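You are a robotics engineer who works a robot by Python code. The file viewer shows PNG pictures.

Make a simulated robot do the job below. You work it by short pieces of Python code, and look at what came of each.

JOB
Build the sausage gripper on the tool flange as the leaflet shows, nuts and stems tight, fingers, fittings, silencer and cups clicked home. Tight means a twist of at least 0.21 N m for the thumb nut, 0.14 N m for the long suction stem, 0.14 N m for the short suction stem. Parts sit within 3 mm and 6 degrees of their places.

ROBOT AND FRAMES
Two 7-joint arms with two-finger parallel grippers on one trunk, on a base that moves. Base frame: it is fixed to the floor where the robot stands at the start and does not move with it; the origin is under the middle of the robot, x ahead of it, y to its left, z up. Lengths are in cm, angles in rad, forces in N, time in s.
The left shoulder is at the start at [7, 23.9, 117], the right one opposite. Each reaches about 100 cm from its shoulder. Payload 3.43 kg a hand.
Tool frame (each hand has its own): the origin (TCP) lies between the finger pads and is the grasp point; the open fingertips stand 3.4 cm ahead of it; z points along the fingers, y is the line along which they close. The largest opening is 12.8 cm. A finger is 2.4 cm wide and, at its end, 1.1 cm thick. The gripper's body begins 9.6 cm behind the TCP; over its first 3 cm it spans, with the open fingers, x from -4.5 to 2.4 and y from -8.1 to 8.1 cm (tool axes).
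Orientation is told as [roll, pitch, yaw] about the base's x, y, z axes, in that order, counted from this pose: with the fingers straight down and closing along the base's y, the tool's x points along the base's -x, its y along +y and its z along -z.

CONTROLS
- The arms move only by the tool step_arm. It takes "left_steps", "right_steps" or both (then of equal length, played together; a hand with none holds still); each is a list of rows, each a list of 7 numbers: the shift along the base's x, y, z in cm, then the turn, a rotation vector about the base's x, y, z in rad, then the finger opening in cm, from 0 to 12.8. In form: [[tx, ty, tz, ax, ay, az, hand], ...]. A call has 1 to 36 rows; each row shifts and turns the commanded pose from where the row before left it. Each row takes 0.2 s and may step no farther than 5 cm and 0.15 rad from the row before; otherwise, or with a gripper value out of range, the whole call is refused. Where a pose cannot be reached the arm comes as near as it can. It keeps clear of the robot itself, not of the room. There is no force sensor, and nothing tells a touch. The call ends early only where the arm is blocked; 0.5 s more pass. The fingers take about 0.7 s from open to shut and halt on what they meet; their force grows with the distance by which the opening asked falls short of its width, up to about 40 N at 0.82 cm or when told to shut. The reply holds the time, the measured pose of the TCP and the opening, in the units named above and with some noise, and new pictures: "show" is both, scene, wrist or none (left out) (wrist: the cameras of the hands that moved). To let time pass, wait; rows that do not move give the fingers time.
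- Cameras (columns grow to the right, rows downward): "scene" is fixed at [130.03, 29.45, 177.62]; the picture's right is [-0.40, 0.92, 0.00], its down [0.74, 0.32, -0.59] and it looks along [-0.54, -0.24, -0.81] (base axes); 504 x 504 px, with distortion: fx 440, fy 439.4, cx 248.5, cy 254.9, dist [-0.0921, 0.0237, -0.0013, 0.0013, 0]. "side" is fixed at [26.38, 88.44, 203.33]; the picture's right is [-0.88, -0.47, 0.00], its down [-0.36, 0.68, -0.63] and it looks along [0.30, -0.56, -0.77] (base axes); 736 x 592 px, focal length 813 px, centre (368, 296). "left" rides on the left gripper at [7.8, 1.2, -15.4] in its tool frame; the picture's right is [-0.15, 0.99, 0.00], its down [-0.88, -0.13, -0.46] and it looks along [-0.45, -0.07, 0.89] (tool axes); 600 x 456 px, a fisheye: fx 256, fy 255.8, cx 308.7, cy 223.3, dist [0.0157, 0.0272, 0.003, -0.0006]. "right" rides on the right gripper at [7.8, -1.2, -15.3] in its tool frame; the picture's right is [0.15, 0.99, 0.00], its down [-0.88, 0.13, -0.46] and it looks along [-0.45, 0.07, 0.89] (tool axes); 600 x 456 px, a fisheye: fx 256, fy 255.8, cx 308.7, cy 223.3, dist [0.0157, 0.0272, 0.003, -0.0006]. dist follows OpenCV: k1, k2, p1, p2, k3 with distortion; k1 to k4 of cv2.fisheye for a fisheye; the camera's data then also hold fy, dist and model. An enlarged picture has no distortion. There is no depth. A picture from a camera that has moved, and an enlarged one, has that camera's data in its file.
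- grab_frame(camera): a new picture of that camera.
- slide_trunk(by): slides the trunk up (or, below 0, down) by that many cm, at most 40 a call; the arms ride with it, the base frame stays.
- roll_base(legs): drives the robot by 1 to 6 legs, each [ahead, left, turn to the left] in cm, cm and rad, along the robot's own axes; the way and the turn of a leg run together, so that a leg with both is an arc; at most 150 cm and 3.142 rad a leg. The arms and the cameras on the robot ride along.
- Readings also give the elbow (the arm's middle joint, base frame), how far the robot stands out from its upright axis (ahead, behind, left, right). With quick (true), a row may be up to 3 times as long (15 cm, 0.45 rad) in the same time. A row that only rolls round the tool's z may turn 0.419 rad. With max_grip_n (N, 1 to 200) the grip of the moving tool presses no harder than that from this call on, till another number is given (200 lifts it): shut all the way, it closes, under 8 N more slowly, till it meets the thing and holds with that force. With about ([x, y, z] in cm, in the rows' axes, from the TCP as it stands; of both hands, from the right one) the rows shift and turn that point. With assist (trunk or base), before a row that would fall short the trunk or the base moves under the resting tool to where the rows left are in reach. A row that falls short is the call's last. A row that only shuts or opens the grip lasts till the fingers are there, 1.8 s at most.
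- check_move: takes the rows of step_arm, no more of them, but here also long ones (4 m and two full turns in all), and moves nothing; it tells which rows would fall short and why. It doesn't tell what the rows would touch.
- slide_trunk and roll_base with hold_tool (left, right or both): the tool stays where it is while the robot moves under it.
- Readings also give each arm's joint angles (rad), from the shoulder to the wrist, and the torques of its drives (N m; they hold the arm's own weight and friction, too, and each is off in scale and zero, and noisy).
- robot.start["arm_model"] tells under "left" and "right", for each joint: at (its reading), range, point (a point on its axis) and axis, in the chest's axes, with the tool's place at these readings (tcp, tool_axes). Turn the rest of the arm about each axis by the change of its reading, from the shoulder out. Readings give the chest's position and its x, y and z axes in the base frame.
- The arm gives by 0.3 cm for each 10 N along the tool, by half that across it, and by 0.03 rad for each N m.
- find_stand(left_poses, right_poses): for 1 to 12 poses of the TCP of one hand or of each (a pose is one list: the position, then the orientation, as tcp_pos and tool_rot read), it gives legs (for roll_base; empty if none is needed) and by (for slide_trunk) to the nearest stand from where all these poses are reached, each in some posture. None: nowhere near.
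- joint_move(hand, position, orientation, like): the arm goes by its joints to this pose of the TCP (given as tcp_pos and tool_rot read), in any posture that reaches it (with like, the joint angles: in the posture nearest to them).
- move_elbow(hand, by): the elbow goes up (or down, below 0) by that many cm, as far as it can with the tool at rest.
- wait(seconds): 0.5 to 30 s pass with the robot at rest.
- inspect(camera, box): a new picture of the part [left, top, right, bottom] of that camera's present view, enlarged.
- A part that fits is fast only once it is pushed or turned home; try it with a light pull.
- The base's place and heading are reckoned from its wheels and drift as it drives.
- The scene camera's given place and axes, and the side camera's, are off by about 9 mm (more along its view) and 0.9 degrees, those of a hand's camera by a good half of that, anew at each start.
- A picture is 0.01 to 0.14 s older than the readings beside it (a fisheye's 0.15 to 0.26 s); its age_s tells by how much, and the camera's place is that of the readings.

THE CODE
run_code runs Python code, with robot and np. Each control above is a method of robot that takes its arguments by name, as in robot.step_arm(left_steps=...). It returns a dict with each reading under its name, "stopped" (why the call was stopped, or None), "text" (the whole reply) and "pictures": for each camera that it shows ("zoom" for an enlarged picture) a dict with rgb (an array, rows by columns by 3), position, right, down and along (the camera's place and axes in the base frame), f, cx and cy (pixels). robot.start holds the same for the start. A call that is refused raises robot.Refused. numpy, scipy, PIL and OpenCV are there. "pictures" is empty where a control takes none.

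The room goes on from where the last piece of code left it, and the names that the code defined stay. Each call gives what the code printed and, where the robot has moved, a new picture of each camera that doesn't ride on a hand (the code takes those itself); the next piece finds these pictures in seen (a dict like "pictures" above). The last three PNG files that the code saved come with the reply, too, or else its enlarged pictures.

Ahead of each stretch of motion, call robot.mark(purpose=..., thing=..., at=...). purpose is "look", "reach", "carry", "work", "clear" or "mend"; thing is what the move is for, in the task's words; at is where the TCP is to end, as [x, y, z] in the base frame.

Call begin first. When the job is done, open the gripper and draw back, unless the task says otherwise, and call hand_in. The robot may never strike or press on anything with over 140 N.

Request:
begin()

```text
The code runs in /workdir/runs/start0.
time: 0.0
left_tcp_pos: [64.91, 5.88, 113.02]
left_tool_rot: [0.001, 0.002, 0.0]
left_grip_width: 12.83
left_joint angles: [1.758, 0.297, -1.321, 1.386, -1.445, 1.899, -2.009]
left_joint torques: [28.24, 1.3, 6.52, -1.4, -0.26, -0.2, 0.04]
left_elbow: [48.24, 33.39, 125.65]
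right_tcp_pos: [41.85, -31.36, 113.83]
right_tool_rot: [0.0, 0.002, -0.001]
right_grip_width: 12.79
right_joint angles: [1.714, 1.035, -1.063, 2.22, -1.1, 2.009, -1.831]
right_joint torques: [17.22, -3.28, 8.97, -2.97, 0.04, 0.29, 0.18]
right_elbow: [31.04, -59.17, 121.84]
trunk travel left (down, up): [-65.0, 29.0]
robot x, y, heading: [-0.08, -0.18, -0.002]
stands out: [70.2, 29.9, 41.3, 67.4]
chest position: [0.53, -0.2, 116.91]
chest axes: [[1.0, 0.0, -0.0041], [0.0, 1.0, 0.0012], [0.0041, -0.0012, 1.0]]
at 0 s; pictures: scene, side
```

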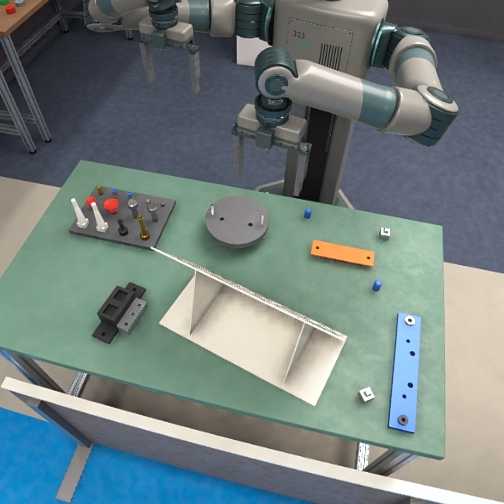

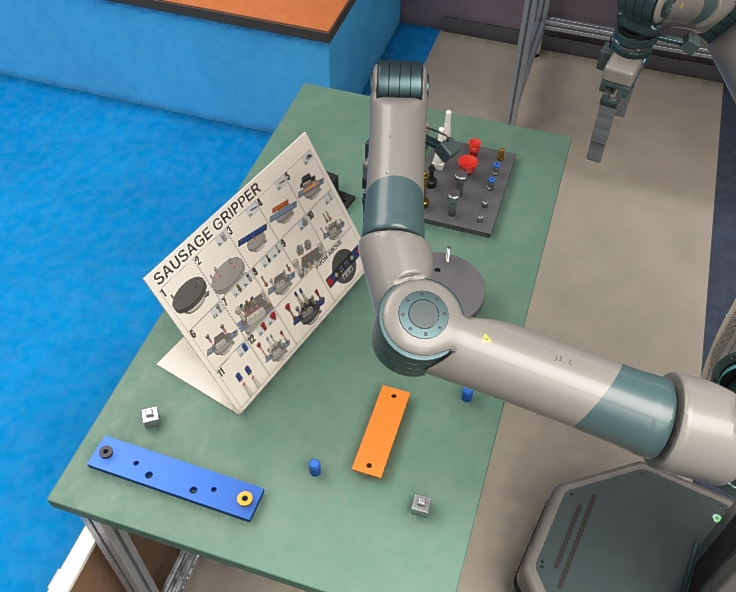

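```python
from PIL import Image
import cv2, json
def save(p,name):
    Image.fromarray(p['rgb'] if isinstance(p,dict) else p).save(name)
print(robot.start.keys())
print(robot.start['arm_model'])
r=robot.inspect(camera='side',box=[135,125,375,420]); print(r['text']); save(r['pictures']['zoom'],'a.png')
print({k:v for k,v in r['pictures']['zoom'].items() if k!='rgb'}, r['pictures']['zoom']['rgb'].shape)
r=robot.grab_frame(camera='left'); save(r['pictures']['left'],'b.png')
print({k:v for k,v in r['pictures']['left'].items() if k!='rgb'})
r=robot.grab_frame(camera='right'); save(r['pictures']['right'],'c.png')
```

```text
dict_keys(['stopped', 'text', 'time', 'left_tcp_pos', 'left_tool_rot', 'left_grip_width', 'left_joint angles', 'left_joint torques', 'left_elbow', 'right_tcp_pos', 'right_tool_rot', 'right_grip_width', 'right_joint angles', 'right_joint torques', 'right_elbow', 'trunk travel left (down, up)', 'robot x, y, heading', 'stands out', 'chest position', 'chest axes', 'pictures', 'arm_model'])
{'left': {'at': [1.75842, 0.29723, -1.32052, 1.38597, -1.44548, 1.89927, -2.00975], 'range': [[-1.15192, 2.96706], [-0.40143, 2.56563], [-2.56563, 2.56563], [0.03491, 2.51327], [-2.86234, 2.86234], [-2.00713, 2.00713], [-3.00197, 3.00197]], 'point': [[6.52, 16.47, 0.04], [6.52, 24.08, 0.04], [18.58, 27.85, 2.37], [47.48, 33.61, 8.8], [54.66, 25.88, 12.72], [63.81, 6.28, 20.2], [63.85, 6.27, 14.7]], 'axis': [[0.0, -1.0, 0.0012], [-0.1906, 0.0011, 0.9817], [-0.9386, -0.293, -0.1819], [0.2558, -0.2379, -0.937], [-0.3998, 0.8565, -0.3266], [0.9053, 0.4248, 0.0059], [-0.0071, 0.0013, 1.0]], 'slides': [False, False, False, False, False, False, False], 'tcp': [63.98, 6.25, -3.4], 'tool_axes': [[-1.0, 0.0001, -0.0071], [0.0002, 1.0, -0.0013], [0.0071, -0.0013, -1.0]]}, 'right': {'at':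 [1.71461, 1.03446, -1.06325, 2.21954, -1.09921, 2.00905, -1.8305], 'range': [[-1.15192, 2.96706], [-0.40143, 2.56563], [-2.56563, 2.56563], [0.03491, 2.51327], [-2.86234, 2.86234], [-2.00713, 2.00713], [-3.00197, 3.00197]], 'point': [[6.52, -16.19, 0.08], [6.52, -23.81, 0.09], [13.01, -34.85, 1.07], [30.36, -59.17, 5.29], [35.47, -51.09, 11.23], [40.73, -31.04, 20.95], [40.77, -31.05, 15.45]], 'axis': [[0.0, -1.0, 0.0012], [0.1473, -0.0012, -0.9891], [0.5055, -0.8595, 0.0763], [-0.542, -0.2475, 0.8031], [0.2296, 0.8757, 0.4248], [-0.9664, 0.2569, -0.0073], [0.0072, -0.0015, -1.0]], 'slides': [False, False, False, False, False, False, False], 'tcp': [40.9, -31.08, -2.65], 'tool_axes': [[-1.0, 0.0001, -0.0072], [0.0001, 1.0, -0.0015], [0.0072, -0.0015, -1.0]]}}
2.01 times; it has an f, cx and cy of its own
{'position': array([ 26.38,  88.44, 203.33]), 'right': array([-0.8833, -0.4688,  0.    ]), 'down': array([-0.3625,  0.683 , -0.6341]), 'along': array([ 0.2973, -0.5601, -0.7732]), 'f': 1632.0, 'cx': 594.8, 'cy': 343.2, 'age_s': 0.089} (592, 736, 3)
{'position': array([ 57.39,   7.08, 128.45]), 'right': array([1.471e-01, 9.891e-01, 3.000e-04]), 'down': array([ 0.8803, -0.1312,  0.4559]), 'along': array([ 0.451 , -0.0668, -0.89  ]), 'f': 256.0, 'cx': 308.7, 'cy': 223.3, 'fy': 255.8, 'dist': array([ 0.0157,  0.0272,  0.003 , -0.0006]), 'model': 'fisheye', 'age_s': 0.195}
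at 0 s; pictures: a.png, b.png, c.png
```

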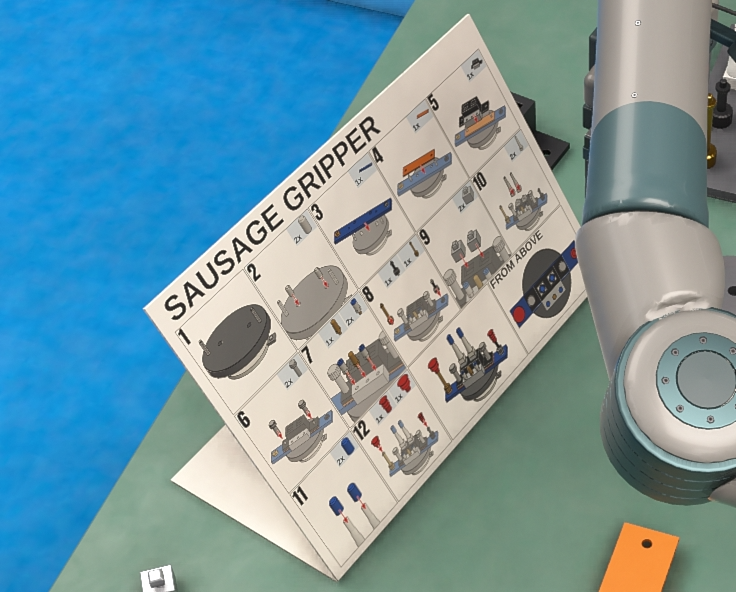

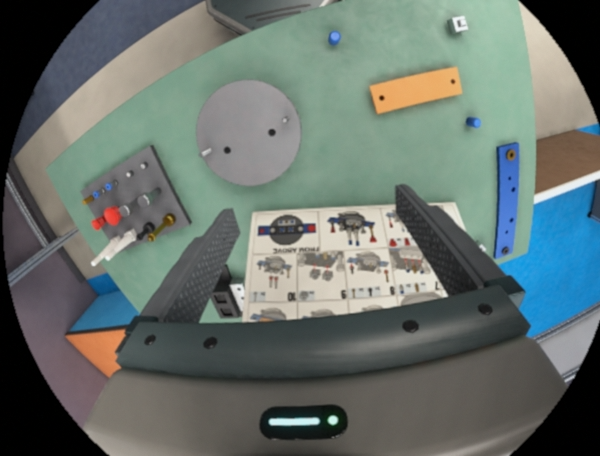

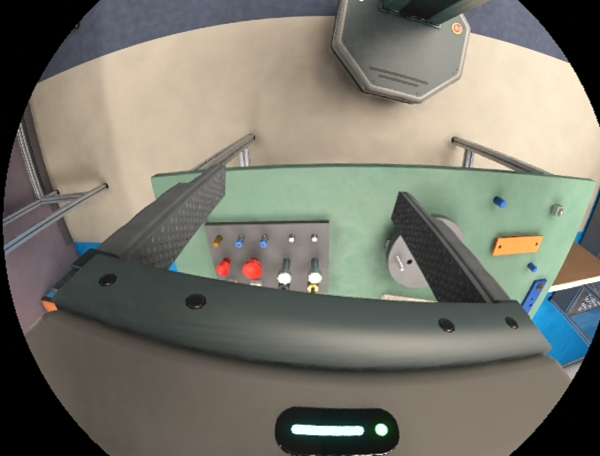

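```python
def mosaic(cam, box, S, tile):
    # returns virtual pinhole picture of the camera, scale S
    p0=robot.grab_frame(camera=cam)['pictures'][cam]
    l,t,r_,b=box
    W=int((r_-l)*S);H=int((b-t)*S)
    out=np.zeros((H,W,3),np.float32);wt=np.zeros((H,W,1),np.float32)
    F=p0['f']*S; CX=(p0['cx']-l)*S; CY=(p0['cy']-t)*S
    K=np.array([[F,0,CX],[0,F,CY],[0,0,1]])
    R0=np.array([p0['right'],p0['down'],p0['along']])
    tw,th=tile
    for x in np.arange(l,r_,tw*0.85):
        for y in np.arange(t,b,th*0.85):
            z=robot.inspect(camera=cam,box=[int(x),int(y),int(x+tw),int(y+th)])['pictures']['zoom']
            Kz=np.array([[z['f'],0,z['cx']],[0,z['f'],z['cy']],[0,0,1]])
            Rz=np.array([z['right'],z['down'],z['along']])
            Hm=K@R0@Rz.T@np.linalg.inv(Kz)
            w=cv2.warpPerspective(np.ones(z['rgb'].shape[:2],np.float32),Hm,(W,H))[...,None]
            im=cv2.warpPerspective(z['rgb'].astype(np.float32),Hm,(W,H))
            out+=im;wt+=w
    out=(out/np.maximum(wt,1e-3)).clip(0,255).astype(np.uint8)
    return dict(rgb=out,f=F,cx=CX,cy=CY,position=p0['position'],right=p0['right'],down=p0['down'],along=p0['along'])
m=mosaic('side',[135,125,395,420],6,(122,98))
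src=np.float32([[143,278],[305,132],[381,247],[240,414]]); src=(src-[135,125])*6
Hm=cv2.getPerspectiveTransform(np.float32(src),np.float32([[50,50],[2050,50],[2050,1450],[50,1450]]))
leaf=cv2.warpPerspective(m['rgb'],Hm,(2100,1500),flags=cv2.INTER_CUBIC)
save(leaf,'leaf.png')
save(leaf[150:1050,0:1100],'a.png');save(leaf[150:1050,1000:2100],'b.png')
```

```text
at 0 s; pictures: a.png, b.png
```

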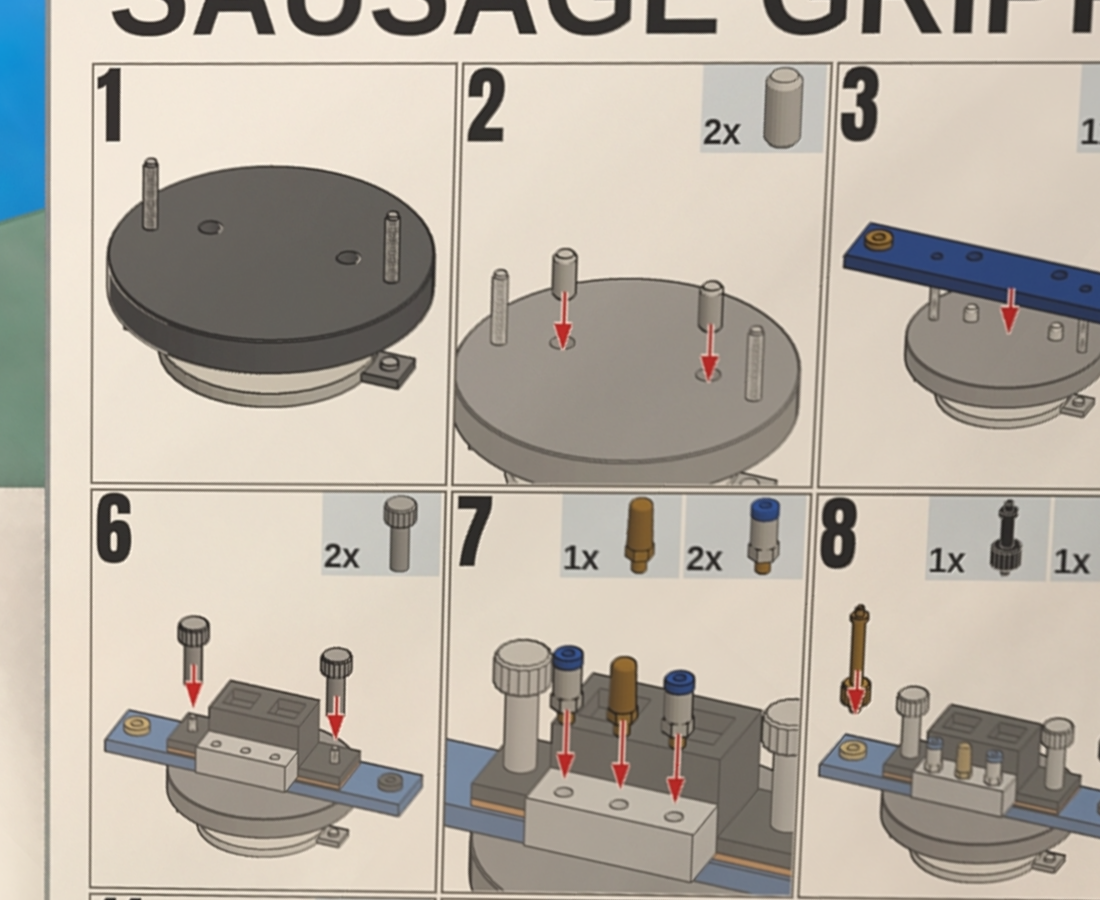

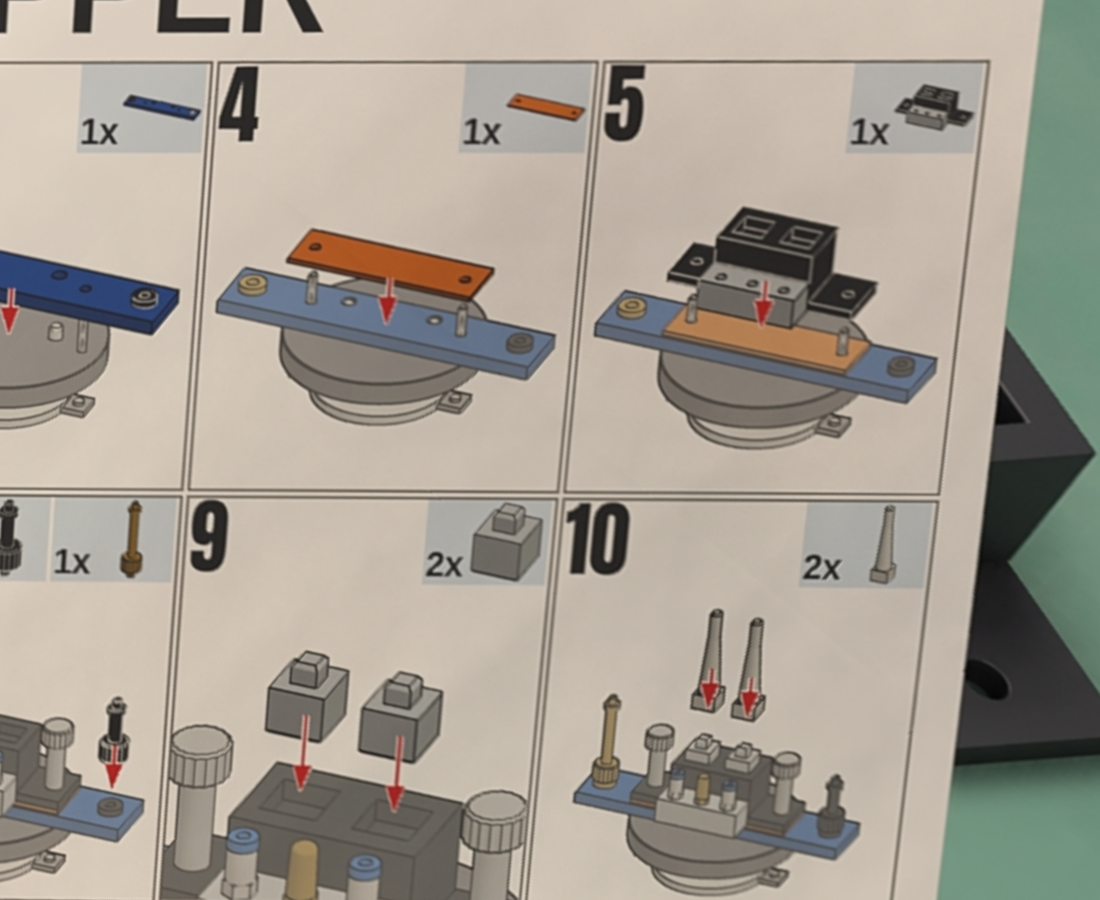

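```python
save(leaf[1000:1500,0:1100],'a.png');save(cv2.resize(leaf[1000:1500,800:2000],None,fx=1.3,fy=1.3,interpolation=cv2.INTER_CUBIC),'b.png')
z=robot.inspect(camera='left',box=[245,200,385,260])['pictures']['zoom']; save(z['rgb'][::-1,::-1],'c.png')
```

```text
at 0 s; pictures: a.png, b.png, c.png
```

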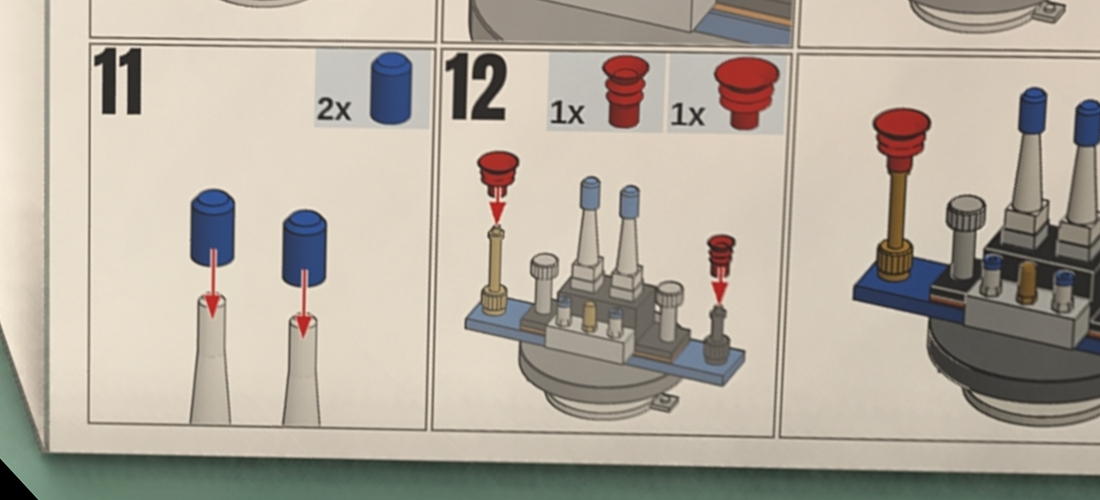

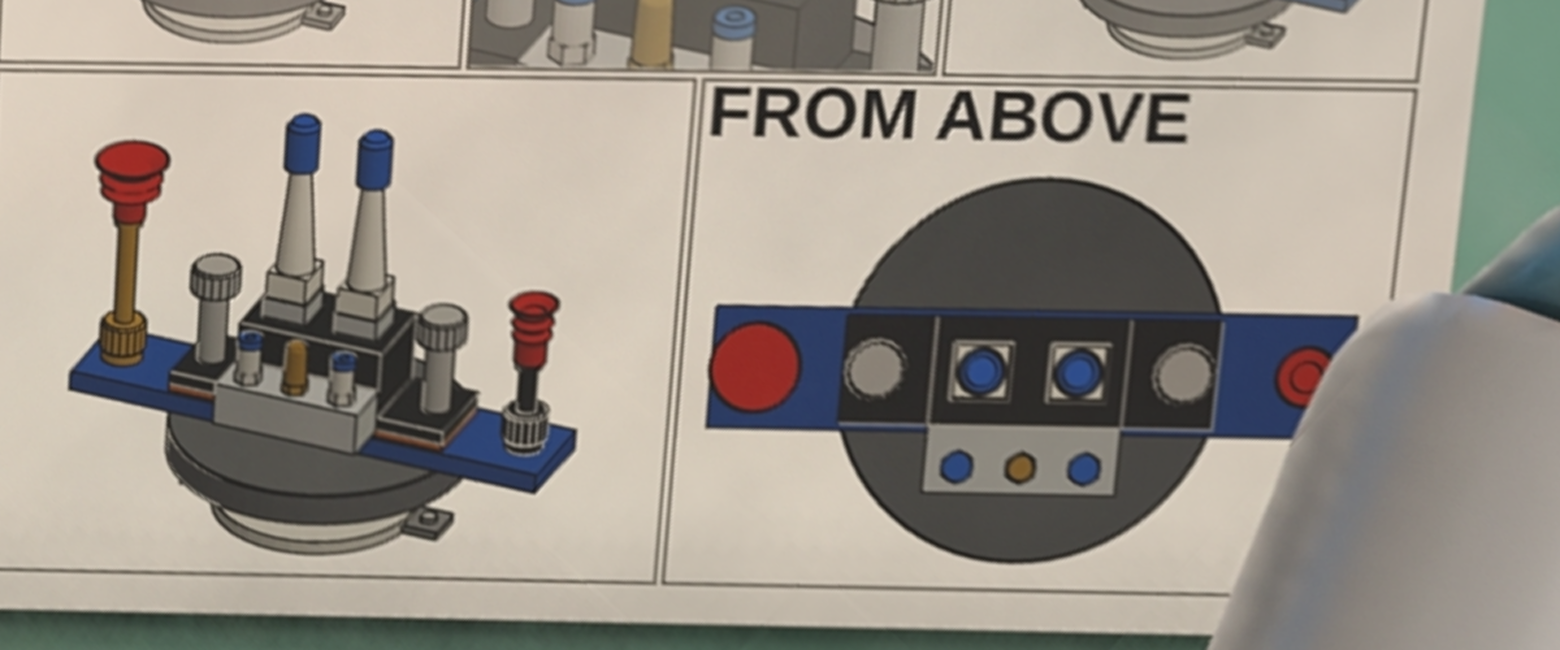

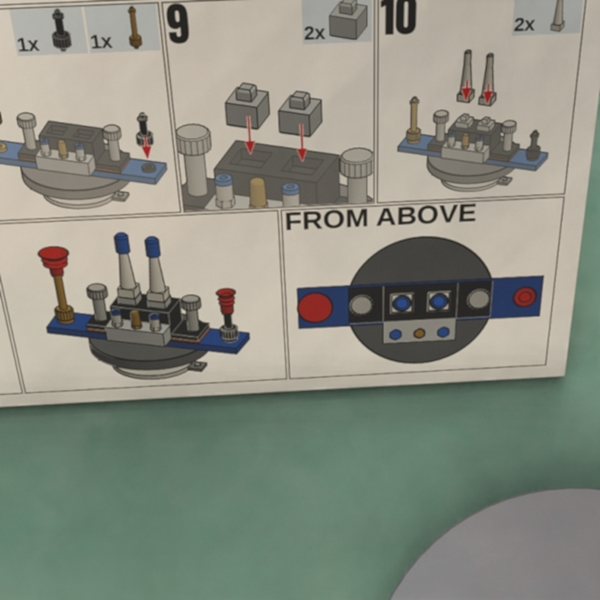

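```python
z=robot.inspect(camera='scene',box=[62,160,182,280])['pictures']['zoom']; save(z,'a.png'); print({k:v for k,v in z.items() if k!='rgb'})
z=robot.inspect(camera='side',box=[410,105,535,240])['pictures']['zoom']; save(z,'b.png')
z=robot.inspect(camera='scene',box=[80,270,160,350])['pictures']['zoom']; save(z,'c.png')
```

```text
{'position': array([130.03,  29.45, 177.62]), 'right': array([-0.4018,  0.9157,  0.    ]), 'down': array([ 0.7391,  0.3243, -0.5904]), 'along': array([-0.5406, -0.2372, -0.8071]), 'f': 1789.1, 'cx': 775.0, 'cy': 396.8, 'age_s': 0.09}
at 0 s; pictures: a.png, b.png, c.png
```

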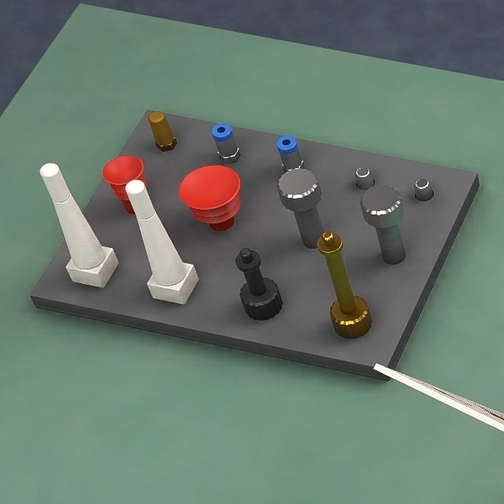

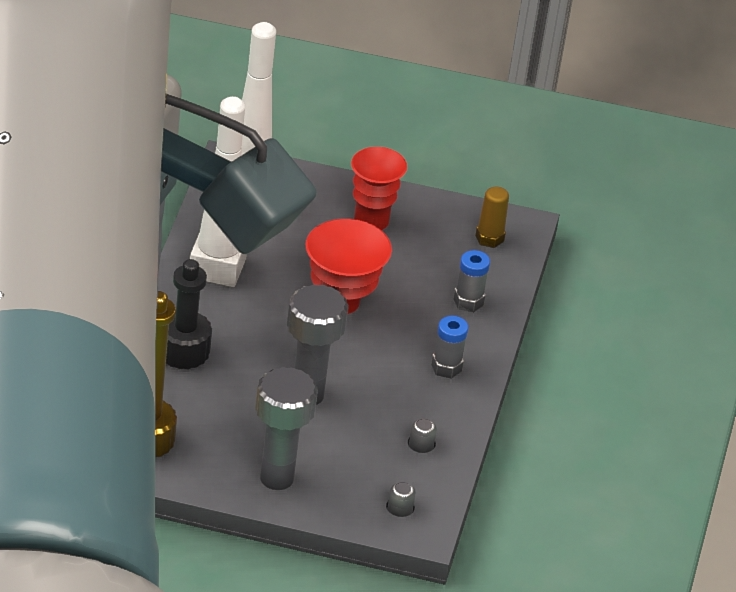

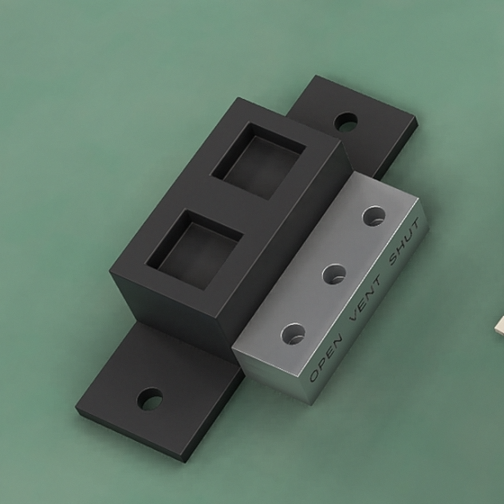

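```python
z=robot.inspect(camera='scene',box=[195,180,279,264])['pictures']['zoom']; save(z,'a.png')
z=robot.inspect(camera='scene',box=[295,195,405,305])['pictures']['zoom']; save(z,'b.png')
z=robot.inspect(camera='side',box=[75,390,275,530])['pictures']['zoom']; save(z,'c.png')
```

```text
at 0 s; pictures: a.png, b.png, c.png
```

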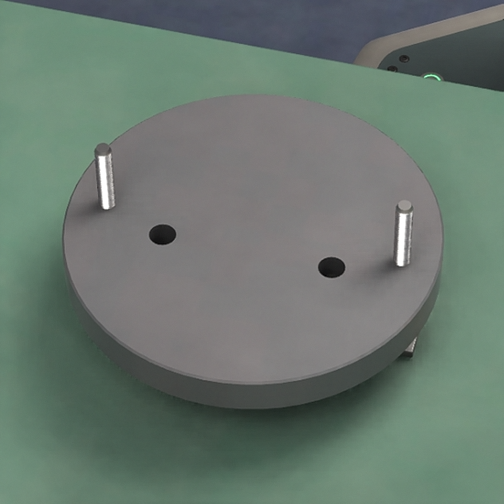

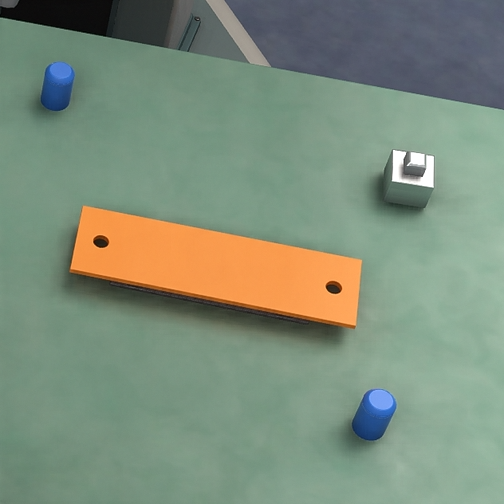

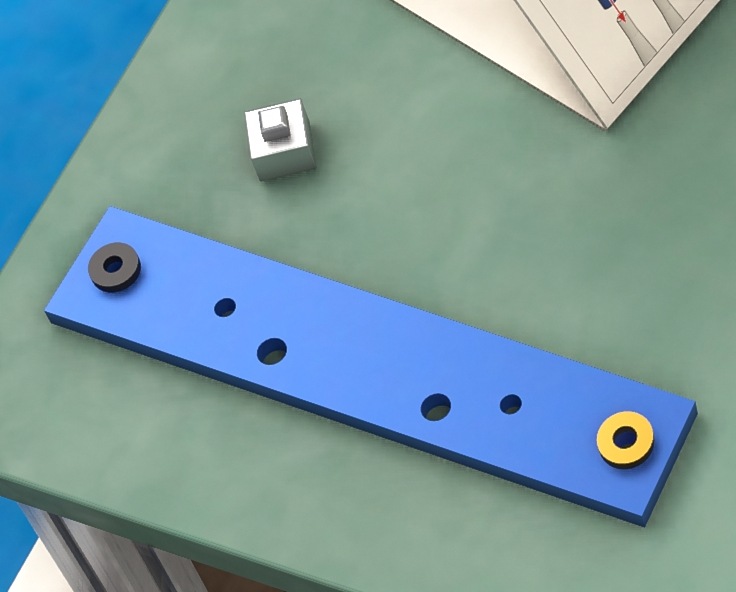

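```python
z=robot.inspect(camera='left',box=[190,72,310,192])['pictures']['zoom']; save(z,'a.png'); print({k:v for k,v in z.items() if k!='rgb'})
z=robot.inspect(camera='right',box=[200,190,335,310])['pictures']['zoom']; save(z,'b.png'); print({k:v for k,v in z.items() if k!='rgb'})
z=robot.inspect(camera='side',box=[340,370,490,530])['pictures']['zoom']; save(z,'c.png')
```

```text
{'position': array([ 57.39,   7.08, 128.45]), 'right': array([1.471e-01, 9.891e-01, 3.000e-04]), 'down': array([ 0.8803, -0.1312,  0.4559]), 'along': array([ 0.451 , -0.0668, -0.89  ]), 'f': 1010.0, 'cx': 580.8, 'cy': 724.1, 'age_s': 0.195}
{'position': array([ 33.98, -32.55, 129.12]), 'right': array([-0.1457,  0.9893,  0.0012]), 'down': array([0.8815, 0.1292, 0.4541]), 'along': array([ 0.4492,  0.0672, -0.8909]), 'f': 1043.6, 'cx': 488.4, 'cy': 177.4, 'age_s': 0.175}
at 0 s; pictures: a.png, b.png, c.png
```

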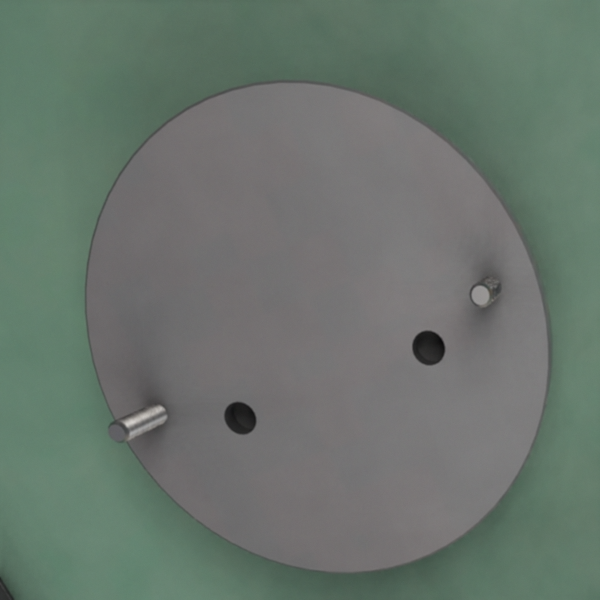

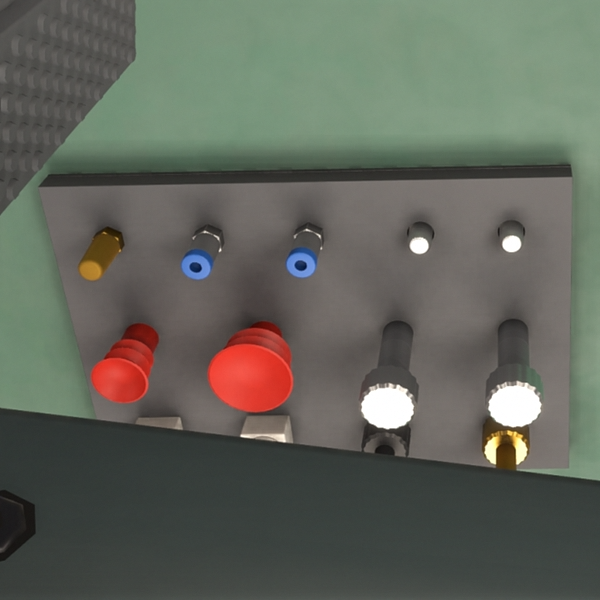

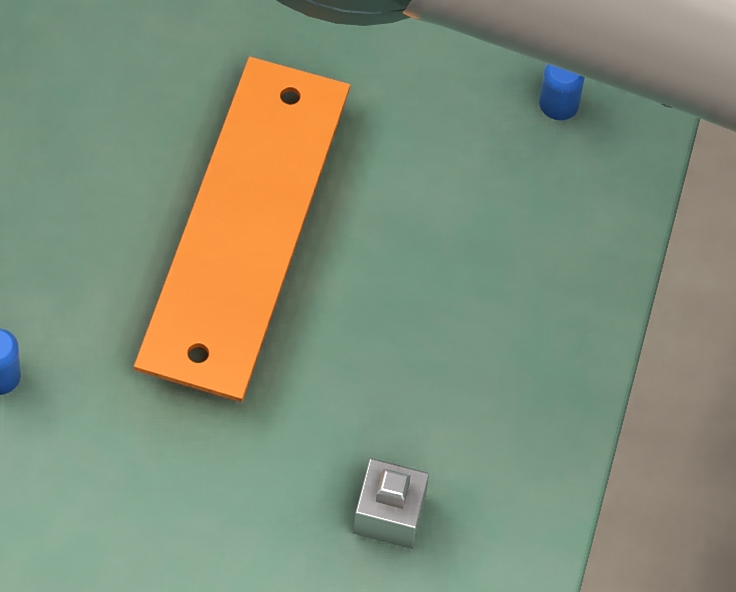

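```python
lib=r'''
import numpy as np, cv2
from PIL import Image, ImageDraw
from scipy.spatial.transform import Rotation as Rot
from scipy.optimize import least_squares
np.set_printoptions(precision=3,suppress=True,linewidth=150)
PIC={}
def Rcam(p):
    R=np.array([p['right'],p['down'],p['along']],float).T
    U,_,Vt=np.linalg.svd(R); return U@Vt
def pix2cam(p,uv):
    uv=np.atleast_2d(np.array(uv,float))
    K=np.array([[p['f'],0,p['cx']],[0,p.get('fy',p['f']),p['cy']],[0,0,1]],float)
    if p.get('dist') is not None:
        if p.get('model')=='fisheye': n=cv2.fisheye.undistortPoints(uv[:,None,:],K,np.array(p['dist'],float))[:,0]
        else: n=cv2.undistortPoints(uv[:,None,:],K,np.array(p['dist'],float))[:,0]
    else: n=(uv-[p['cx'],p['cy']])/p['f']
    d=np.c_[n,np.ones(len(n))]; return d/np.linalg.norm(d,axis=1)[:,None]
def cam2pix(p,X):
    X=np.atleast_2d(np.array(X,float))
    K=np.array([[p['f'],0,p['cx']],[0,p.get('fy',p['f']),p['cy']],[0,0,1]],float)
    if p.get('dist') is not None:
        if p.get('model')=='fisheye': return cv2.fisheye.projectPoints(X[:,None,:].copy(),np.zeros(3),np.zeros(3),K,np.array(p['dist'],float))[0][:,0]
        return cv2.projectPoints(X,np.zeros(3),np.zeros(3),K,np.array(p['dist'],float))[0][:,0]
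    return X[:,:2]/X[:,2:]*p['f']+[p['cx'],p['cy']]
CAL={c:np.zeros(6) for c in ['scene','side','left','right']}
def pose(p,cal=None):
    c=(CAL[p['cam']] if cal is None else cal)
    R=Rcam(p); o=np.array(p['position'],float)
    if 'adj' in p and cal is None:
        c=c+p['adj']
    return o+R@c[:3], R@Rot.from_rotvec(c[3:]).as_matrix()
def ray(p,uv):
    o,R=pose(p); return o,(R@pix2cam(p,uv).T).T
def proj(p,X):
    o,R=pose(p); return cam2pix(p,(np.atleast_2d(X)-o)@R)
def onz(p,uv,z):
    o,d=ray(p,uv); r=o+d*((z-o[2])/d[:,2])[:,None]
    return r[0] if np.ndim(uv)==1 else r
def tri(obs):
    A=np.zeros((3,3));b=np.zeros(3);L=[]
    for p,uv in obs:
        if isinstance(p,str): p=PIC[p]
        o,d=ray(p,uv);d=d[0];M=np.eye(3)-np.outer(d,d);A+=M;b+=M@o;L.append((o,M))
    X=np.linalg.solve(A,b)
    return X,np.array([np.linalg.norm(M@(X-o)) for o,M in L])
def save(p,name):
    Image.fromarray(np.ascontiguousarray(p['rgb'] if isinstance(p,dict) else p)).save(name)
def zoom(cam,box,name=None):
    z=dict(robot.inspect(camera=cam,box=[int(round(b)) for b in box])['pictures']['zoom']); z['cam']=cam
    if name: PIC[name]=z
    return z
def grab(cam,name=None):
    z=dict(robot.grab_frame(camera=cam)['pictures'][cam]); z['cam']=cam
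    if name: PIC[name]=z
    return z
SZ={'scene':(504,504),'side':(736,592),'left':(600,456),'right':(600,456)}
def zat(cam,X,size,name=None,full=None):
    """enlarged picture round the world point X, about size cm wide"""
    p=full or grab(cam); o,R=pose(p); X=np.array(X,float)
    uv=proj(p,X)[0]; h=size/2/np.linalg.norm(X-o)*p['f']
    h=max(h,{'scene':42,'side':50,'left':40,'right':40}[cam]*0.6)
    W,H=SZ[cam]; hx=h*(1.243 if cam=='side' else 1)
    l,t=uv[0]-hx,uv[1]-h
    l=min(max(l,0),W-2*hx);t=min(max(t,0),H-2*h)
    return zoom(cam,[l,t,l+2*hx,t+2*h],name)
'''
open('lib.py','w').write(lib); exec(lib)
for c in SZ: grab(c,c+'0')
pts={'yellow':[('scene0',(410,321)),('side0',(245,498)),('left0',(511,155))],
'black':[('scene0',(403,420)),('side0',(106,452)),('left0',(505,251))],
'jawA':[('scene0',(385.5,231)),('side0',(421,502)),('left0',(461,24))],
'jawB':[('scene0',(367,394)),('side0',(150,412))],
'tipA':[('scene0',(308,210.5)),('side0',(468,390)),('left0',(335,36))],
'tipB':[('scene0',(378,283)),('side0',(314,462)),('left0',(477,123))],
'gh1':[('scene0',(317,247.5)),('side0',(394,396)),('left0',(381.5,98))],
'gh2':[('scene0',(369.5,258.5)),('side0',(369,465)),('left0',(453,82))],
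'leafTL':[('scene0',(347,337)),('side0',(143,278))],
'leafTR':[('scene0',(151,248)),('side0',(305,132))],
'leafBL':[('side0',(240,414)),('left0',(456,203))],
'stud':[('scene0',(262.5,214.5)),('side0',(448,247)),('left0',(285,120))],
'cupL':[('scene0',(111.5,204)),('side0',(468.5,162)),('left0',(111,215)),('right0',(252,270))],
}
for k,v in pts.items(): print(k,*tri(v))
```

```text
yellow [69.929 46.777 84.585] [1.455 0.843 0.839]
black [94.151 50.526 84.875] [1.613 1.072 0.752]
jawA [45.216 34.635 84.86 ] [1.309 0.748 0.749]
jawB [92.142 41.27  84.832] [1.012 1.012]
tipA [46.991 12.327 84.728] [1.005 0.525 0.543]
tipB [63.188 36.782 85.54 ] [1.318 0.757 0.75 ]
gh1 [57.976 18.865 84.067] [1.131 0.664 0.58 ]
gh2 [55.601 32.661 84.135] [1.049 0.572 0.624]
leafTL [ 94.039  32.489 109.525] [0.904 0.904]
leafTR [ 90.481  -8.55  109.108] [0.3 0.3]
leafBL [79.59  34.914 83.837] [0.199 0.199]
stud [60.098  2.016 98.322] [3.819 4.774 2.298]
cupL [ 69.285 -39.426  86.496] [0.911 0.455 0.95  0.873]
at 0 s; pictures: none, as the robot has not moved
```

```python
Z={'left':{'fl':[190,72,310,192],'gas':[362,40,472,150],'bar':[445,135,570,260],'tray':[75,135,205,265],'tipA':[310,10,370,70],'jawA':[430,0,490,60],'tipB':[445,95,505,155]},
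'right':{'tray':[200,190,335,310],'fl':[375,205,470,300],'gas':[480,190,570,280]},
'scene':{'fl':[195,180,279,264],'tray':[62,160,182,280],'body':[80,270,160,350],'gas':[295,195,405,305],'bar':[335,305,465,435]},
'side':{'tray':[410,105,535,240],'gas':[340,370,490,530],'bar':[75,390,275,530],'fl':[400,230,510,320]}}
for c in Z:
    for n,b in Z[c].items(): zoom(c,b,f'{c}0_{n}')
save(PIC['left0_gas'],'a.png');save(PIC['left0_bar'],'b.png');save(PIC['left0_tray'],'c.png')
```

```text
at 0 s; pictures: a.png, b.png, c.png
```

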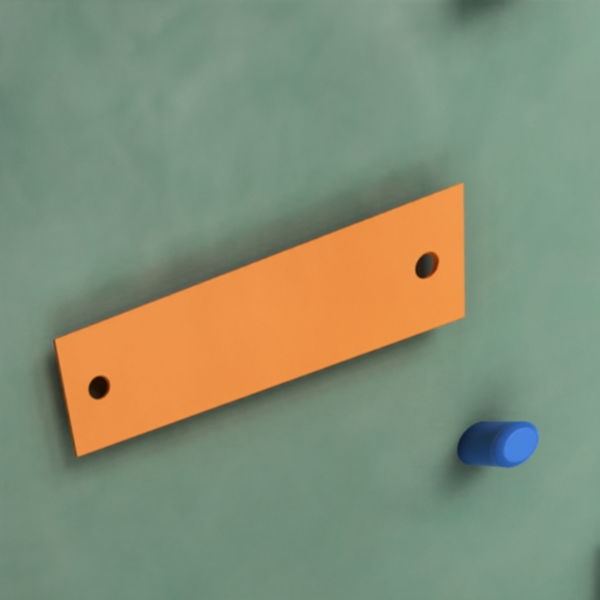

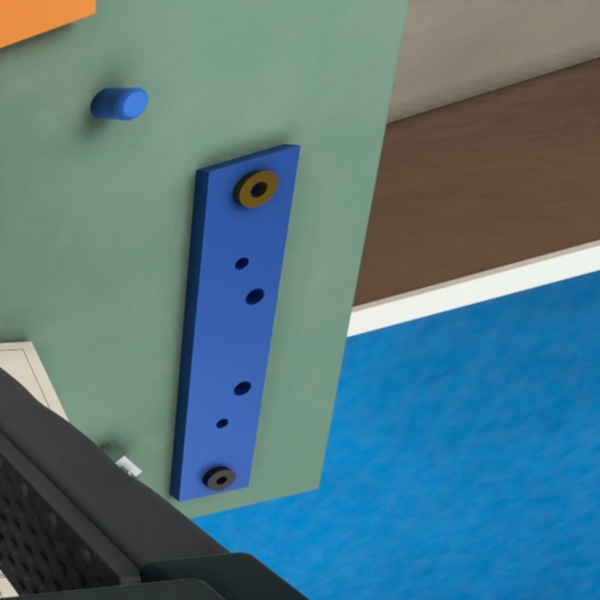

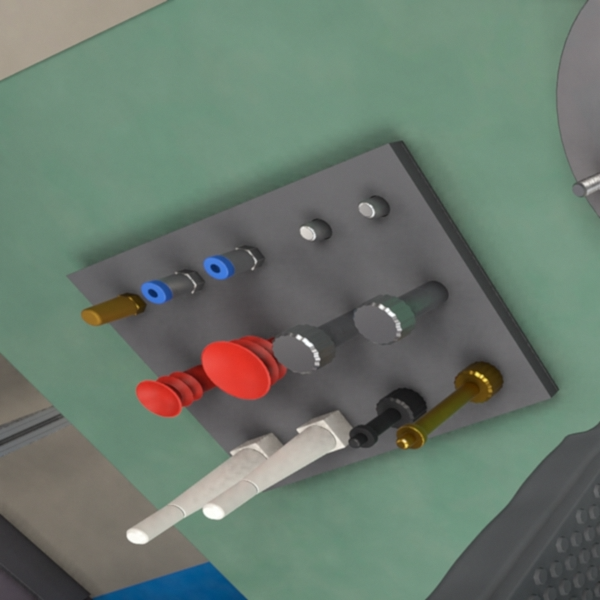

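```python
save(PIC['right0_fl'],'a.png');save(PIC['right0_gas'],'b.png');save(PIC['scene0_bar'],'c.png')
```

```text
at 0 s; pictures: a.png, b.png, c.png
```

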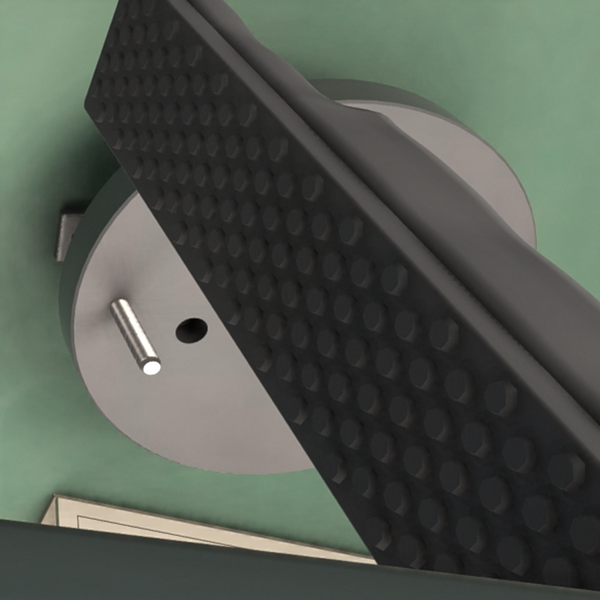

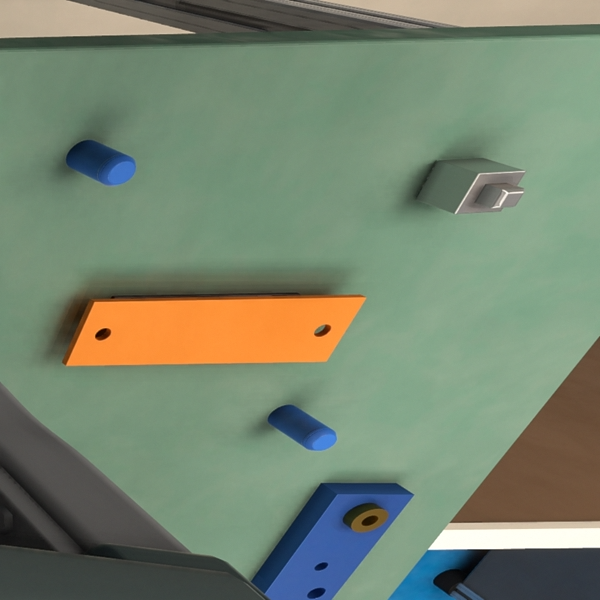

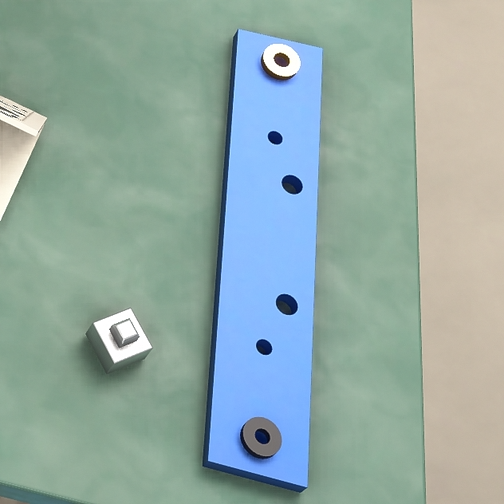

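```python
save(PIC['side0_fl'],'a.png');save(PIC['left0_jawA'],'b.png');save(PIC['left0_tipA'],'c.png')
```

```text
at 0 s; pictures: a.png, b.png, c.png
```

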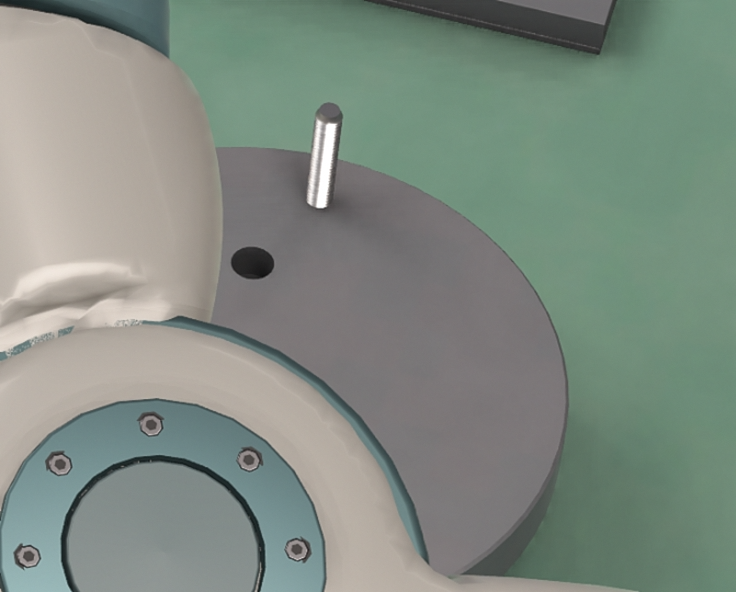

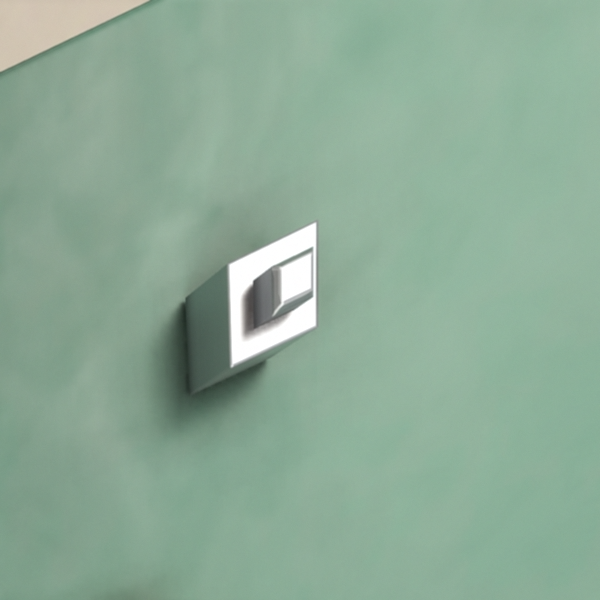

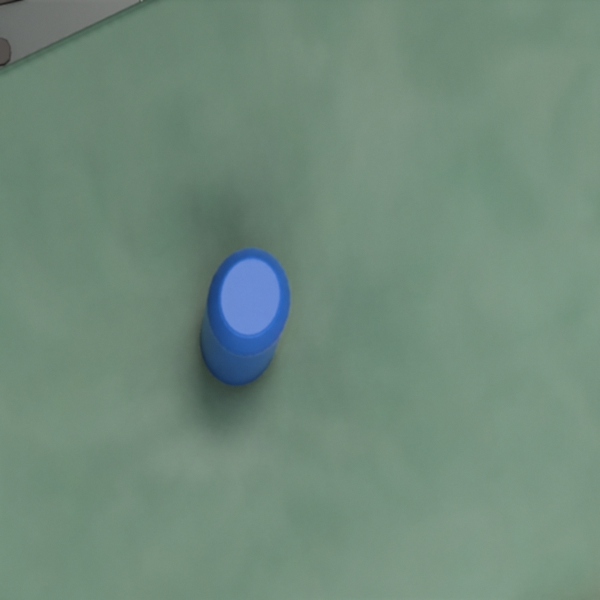

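```python
lib2=r'''
OBS=[]   # (point, picture, u, v, sigma_px)
def ob(pic,d,s=1.0):
    for k,uv in d.items():
        OBS[:]=[o for o in OBS if not(o[0]==k and o[1]==pic)]
        OBS.append((k,pic,uv[0],uv[1],s))
P={}
EXTRA=[]  # functions of P giving residuals
def stkey(p): return (p['cam'],)+tuple(np.round(p['position'],3))+tuple(np.round(p['right'],5))
def BA(verbose=True,sp=0.03,sr=0.0012):
    from collections import Counter
    cnt={}
    for o in OBS: cnt.setdefault(o[0],set()).add(stkey(PIC[o[1]]))
    names=[n for n in cnt if len(cnt[n])>1]
    obs=[o for o in OBS if o[0] in names]
    for n in names:
        if n not in P: P[n]=tri([(o[1],(o[2],o[3])) for o in obs if o[0]==n])[0]
    cams=list(CAL); sts=sorted({stkey(PIC[o[1]]) for o in obs if PIC[o[1]]['cam'] in('left','right')})
    ci=np.array([cams.index(PIC[o[1]]['cam']) for o in obs]); pi=np.array([names.index(o[0]) for o in obs])
    si=np.array([sts.index(stkey(PIC[o[1]])) if PIC[o[1]]['cam'] in('left','right') else len(sts) for o in obs])
    D=np.array([pix2cam(PIC[o[1]],o[2:4])[0] for o in obs]); R0=np.array([Rcam(PIC[o[1]]) for o in obs]); O0=np.array([PIC[o[1]]['position'] for o in obs],float)
    W=np.array([PIC[o[1]]['f']/o[4] for o in obs])
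    E1=np.cross([0,1,0],D);E1/=np.linalg.norm(E1,axis=1)[:,None];E2=np.cross(D,E1)
    pri=np.array([[.7,.7,1.2,.012,.012,.012]]*2+[[.4,.4,.5,.007,.007,.007]]*2)
    ns=len(sts)
    def unpack(x): return x[:24].reshape(4,6),x[24:24+6*ns].reshape(ns,6),x[24+6*ns:].reshape(-1,3)
    def f(x):
        C,S,X=unpack(x); c=C[ci]+np.vstack([S,np.zeros(6)])[si]
        v=np.einsum('nji,nj->ni',R0,X[pi]-O0)-c[:,:3]
        v=Rot.from_rotvec(c[:,3:]).inv().apply(v); v/=np.linalg.norm(v,axis=1)[:,None]
        r=np.c_[(v*E1).sum(1)*W,(v*E2).sum(1)*W].ravel()
        PP=dict(zip(names,X)); ex=[np.atleast_1d(e(PP)) for e in EXTRA]
        return np.concatenate([r,(C/pri).ravel(),(S/[sp,sp,sp,sr,sr,sr]).ravel()]+ex)
    x0=np.concatenate([np.concatenate([CAL[c] for c in cams]),np.zeros(6*ns),np.concatenate([P[n] for n in names])])
    s=least_squares(f,x0,x_scale='jac',loss='soft_l1',f_scale=2.5,max_nfev=40)
    C,S,X=unpack(s.x)
    for c,v in zip(cams,C): CAL[c]=v.copy()
    for n,v in zip(names,X): P[n]=v.copy()
    for p in PIC.values():
        if stkey(p) in sts: p['adj']=S[sts.index(stkey(p))].copy()
    r=s.fun[:2*len(obs)].reshape(-1,2)
    cov=np.linalg.pinv(s.jac.T@s.jac); sd=np.sqrt(np.diag(cov)); global PSD
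    Cs,_,Xs=unpack(sd); PSD=dict(zip(names,Xs))
    if verbose:
        print('rms',np.sqrt((r**2).mean()).round(2),'n',len(obs),'station rms',np.sqrt((S**2).mean(0))*[1,1,1,1000,1000,1000])
        for c,v,e in zip(cams,C,Cs): print(c,v*[1,1,1,1000,1000,1000],'+-',e*[1,1,1,1000,1000,1000])
        for o,e in zip(obs,r):
            if np.linalg.norm(e)>3: print('  big',o[:2],e)
def show(names=None):
    for n in (names.split() if isinstance(names,str) else names or P): print(n,P[n],PSD.get(n))
'''
open('lib2.py','w').write(lib2); exec(lib2)
ob('left0_fl',dict(hR=(240,418),hL=(428.5,347.5),sR=(118.5,432),sL=(480,295.5)))
ob('scene0_fl',dict(hR=(162,234),hL=(331.5,267.3),sR=(103,148),sL=(404.5,204.5)))
ob('side0_fl',dict(hR=(252.3,262.6),sR=(329.5,110)))
ob('right0_fl',dict(hR=(191.5,330),sR=(152,367.5)))
ob('left0_gas',dict(g1=(99,387.3),g2=(427,265),gA=(55,339.5),gB=(463.5,183),gC=(464.5,317),gD=(77.5,457),tipB=(519,443)))
ob('right0_gas',dict(g1=(102.7,333.7),g2=(322.5,330.5),gA=(93,300),gB=(366,296),gC=(327,361.5),gD=(66,365.5),tipB=(323,439),tipA=(121,171.5),yel=(369.5,520),b1=(321,566.5),b2=(316.3,593.3),jawA=(511,198.5)))
ob('scene0_gas',dict(g1=(101,241.3),g2=(333.7,287.3),gA=(83.5,206),gB=(361.7,260),gC=(356,325.5),gD=(70.3,270),tipB=(379.5,398.5),tipA=(59.5,69.5),jawA=(415.5,160)))
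ob('side0_gas',dict(g1=(290.3,95.7),g2=(198.3,353),gA=(350,84.5),gB=(242.5,399.5),gC=(134.5,365.5),gD=(249.5,57),jawA=(394.5,482.5)))
ob('left0_tipA',dict(tipA=(250.5,296)),1.5)
ob('left0_jawA',dict(jawA=(296,276.5)),1.5)
ob('left0_bar',dict(yel=(259,189.3),blk=(221,480),b1=(241.5,263),b2=(254.7,296.3),b3=(242.3,388.3),b4=(222.3,423.3)))
ob('scene0_bar',dict(yel=(281.5,60),blk=(262.5,436.5),b1=(275,137.5),b2=(292,184.5),b3=(286.7,304),b4=(264,347),jawB=(125,329)))
ob('side0_bar',dict(yel=(625,437),blk=(113,264),b1=(510.7,404),b2=(435.7,407),b3=(272,351.3),b4=(225,307.3),jawB=(272.5,117.5)))
ob('left0_tray',dict(d1=(366,209.5),d2=(307,232.5),f1=(215.5,267.5),f2=(152.5,292.5),cupL=(236,370),cupS=(158.5,398.5),n1=(376,323),n2=(296,353.5),stL=(402,442),stS=(354,442.5),fi1=(211.5,512),fi2=(135.5,536.5),sil=(91,317.5),trA=(389,143),trB=(67,275)),1.5)
ob('right0_tray',dict(d1=(512,242.5),d2=(419.5,244.5),f1=(301,264.5),f2=(196,267),cupL=(251,378.5),cupS=(120,380.5),n1=(514.5,405.5),n2=(387,407.5),sil=(90.5,270),trA=(572.5,177),trB=(41,187)),1.5)
ob('scene0_tray',dict(d1=(422.5,183.5),d2=(362.5,172),f1=(286.7,143.5),f2=(221.5,131),cupL=(210,187),cupS=(123.5,169.5),n1=(381,200),n2=(298.5,183.5),stL=(328,234.5),stS=(246,251.5),fi1=(135,186.5),fi2=(49,169.5),sil=(157,117),trA=(479,175),trB=(147,110.5)),1.2)
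ob('side0_tray',dict(d1=(403,489),d2=(424.5,426),f1=(453.5,325.5),f2=(475.5,260),cupL=(348.7,246),cupS=(379,165),n1=(286,387),n2=(317.5,303),stS=(191,265.5),fi1=(232,104),fi2=(263.5,30),sil=(497,194),trA=(448.5,564),trB=(559,213.5)),1.5)
BA(); show()
```

```text
rms 0.3 n 124 station rms [0.001 0.003 0.002 0.142 0.246 0.114]
scene [-0.386  0.111 -2.455  1.605 11.503 -8.404] +- [0.441 0.5   0.748 4.444 3.81  4.058]
side [ 0.396 -0.332 -0.449 -1.016  4.117 -2.861] +- [0.502 0.511 0.879 3.961 3.921 4.202]
left [ -0.199  -0.835  -0.463   4.234 -13.277   3.468] +- [0.283 0.351 0.366 4.495 4.205 3.715]
right [ 0.155  0.546  0.937 -5.735 -5.421 -4.447] +- [0.33  0.385 0.425 4.71  4.206 3.676]
hR [61.344 -7.637 88.005] [0.423 0.345 0.473]
hL [59.955  0.218 88.022] [0.421 0.348 0.473]
sR [ 60.688 -10.772  91.776] [0.414 0.336 0.46 ]
sL [58.281  2.944 91.867] [0.41  0.34  0.454]
g1 [56.972 19.002 84.148] [0.434 0.394 0.477]
g2 [54.549 32.784 84.192] [0.443 0.443 0.478]
gA [54.783 17.121 84.087] [0.431 0.388 0.478]
gB [51.835 33.831 84.146] [0.443 0.447 0.479]
gC [56.735 34.661 84.219] [0.446 0.451 0.477]
gD [59.686 17.984 84.089] [0.436 0.392 0.477]
tipB [62.086 37.09  85.415] [0.452 0.463 0.476]
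tipA [45.963 12.415 85.46 ] [0.426 0.371 0.481]
yel [69.103 47.181 84.419] [0.477 0.514 0.484]
b1 [74.531 48.014 83.828] [0.491 0.523 0.489]
b2 [77.318 49.659 83.827] [0.5   0.533 0.492]
jawA [44.084 34.929 85.714] [0.442 0.448 0.477]
blk [93.792 50.971 84.4  ] [0.551 0.555 0.504]
b3 [85.198 50.871 83.829] [0.523 0.546 0.497]
b4 [88.357 50.139 83.824] [0.533 0.546 0.499]
jawB [91.49  42.042 85.687] [0.53  0.508 0.492]
d1 [ 60.558 -27.541  84.986] [0.442 0.382 0.518]
d2 [ 61.339 -31.984  84.958] [0.447 0.395 0.526]
f1 [ 62.318 -37.413  86.536] [0.451 0.41  0.529]
f2 [ 63.194 -42.336  86.53 ] [0.458 0.43  0.539]
cupL [ 68.735 -39.307  87.424] [0.462 0.42  0.528]
cupS [ 69.85  -45.705  87.395] [0.472 0.447 0.541]
n1 [ 66.544 -26.509  89.706] [0.439 0.373 0.494]
n2 [ 67.578 -32.418  89.706] [0.447 0.391 0.505]
stL [ 72.903 -25.918  92.989] [0.449 0.382 0.494]
stS [ 74.062 -32.237  89.515] [0.461 0.404 0.512]
fi1 [ 75.261 -38.678  94.139] [0.461 0.419 0.505]
fi2 [ 76.289 -44.626  94.076] [0.472 0.445 0.518]
sil [ 64.051 -47.254  86.66 ] [0.466 0.452 0.549]
trA [ 57.154 -25.096  83.794] [0.44  0.377 0.52 ]
trB [ 61.644 -50.65   83.749] [0.473 0.474 0.571]
at 0 s; pictures: none, as the robot has not moved
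```

```python
save(zoom('scene',[218,90,328,200],'scene0_Lh'),'a.png');save(zoom('scene',[125,15,215,105],'scene0_Rh'),'b.png');save(zoom('side',[550,55,680,170],'side0_Rh'),'c.png')
```

```text
at 0 s; pictures: a.png, b.png, c.png
```

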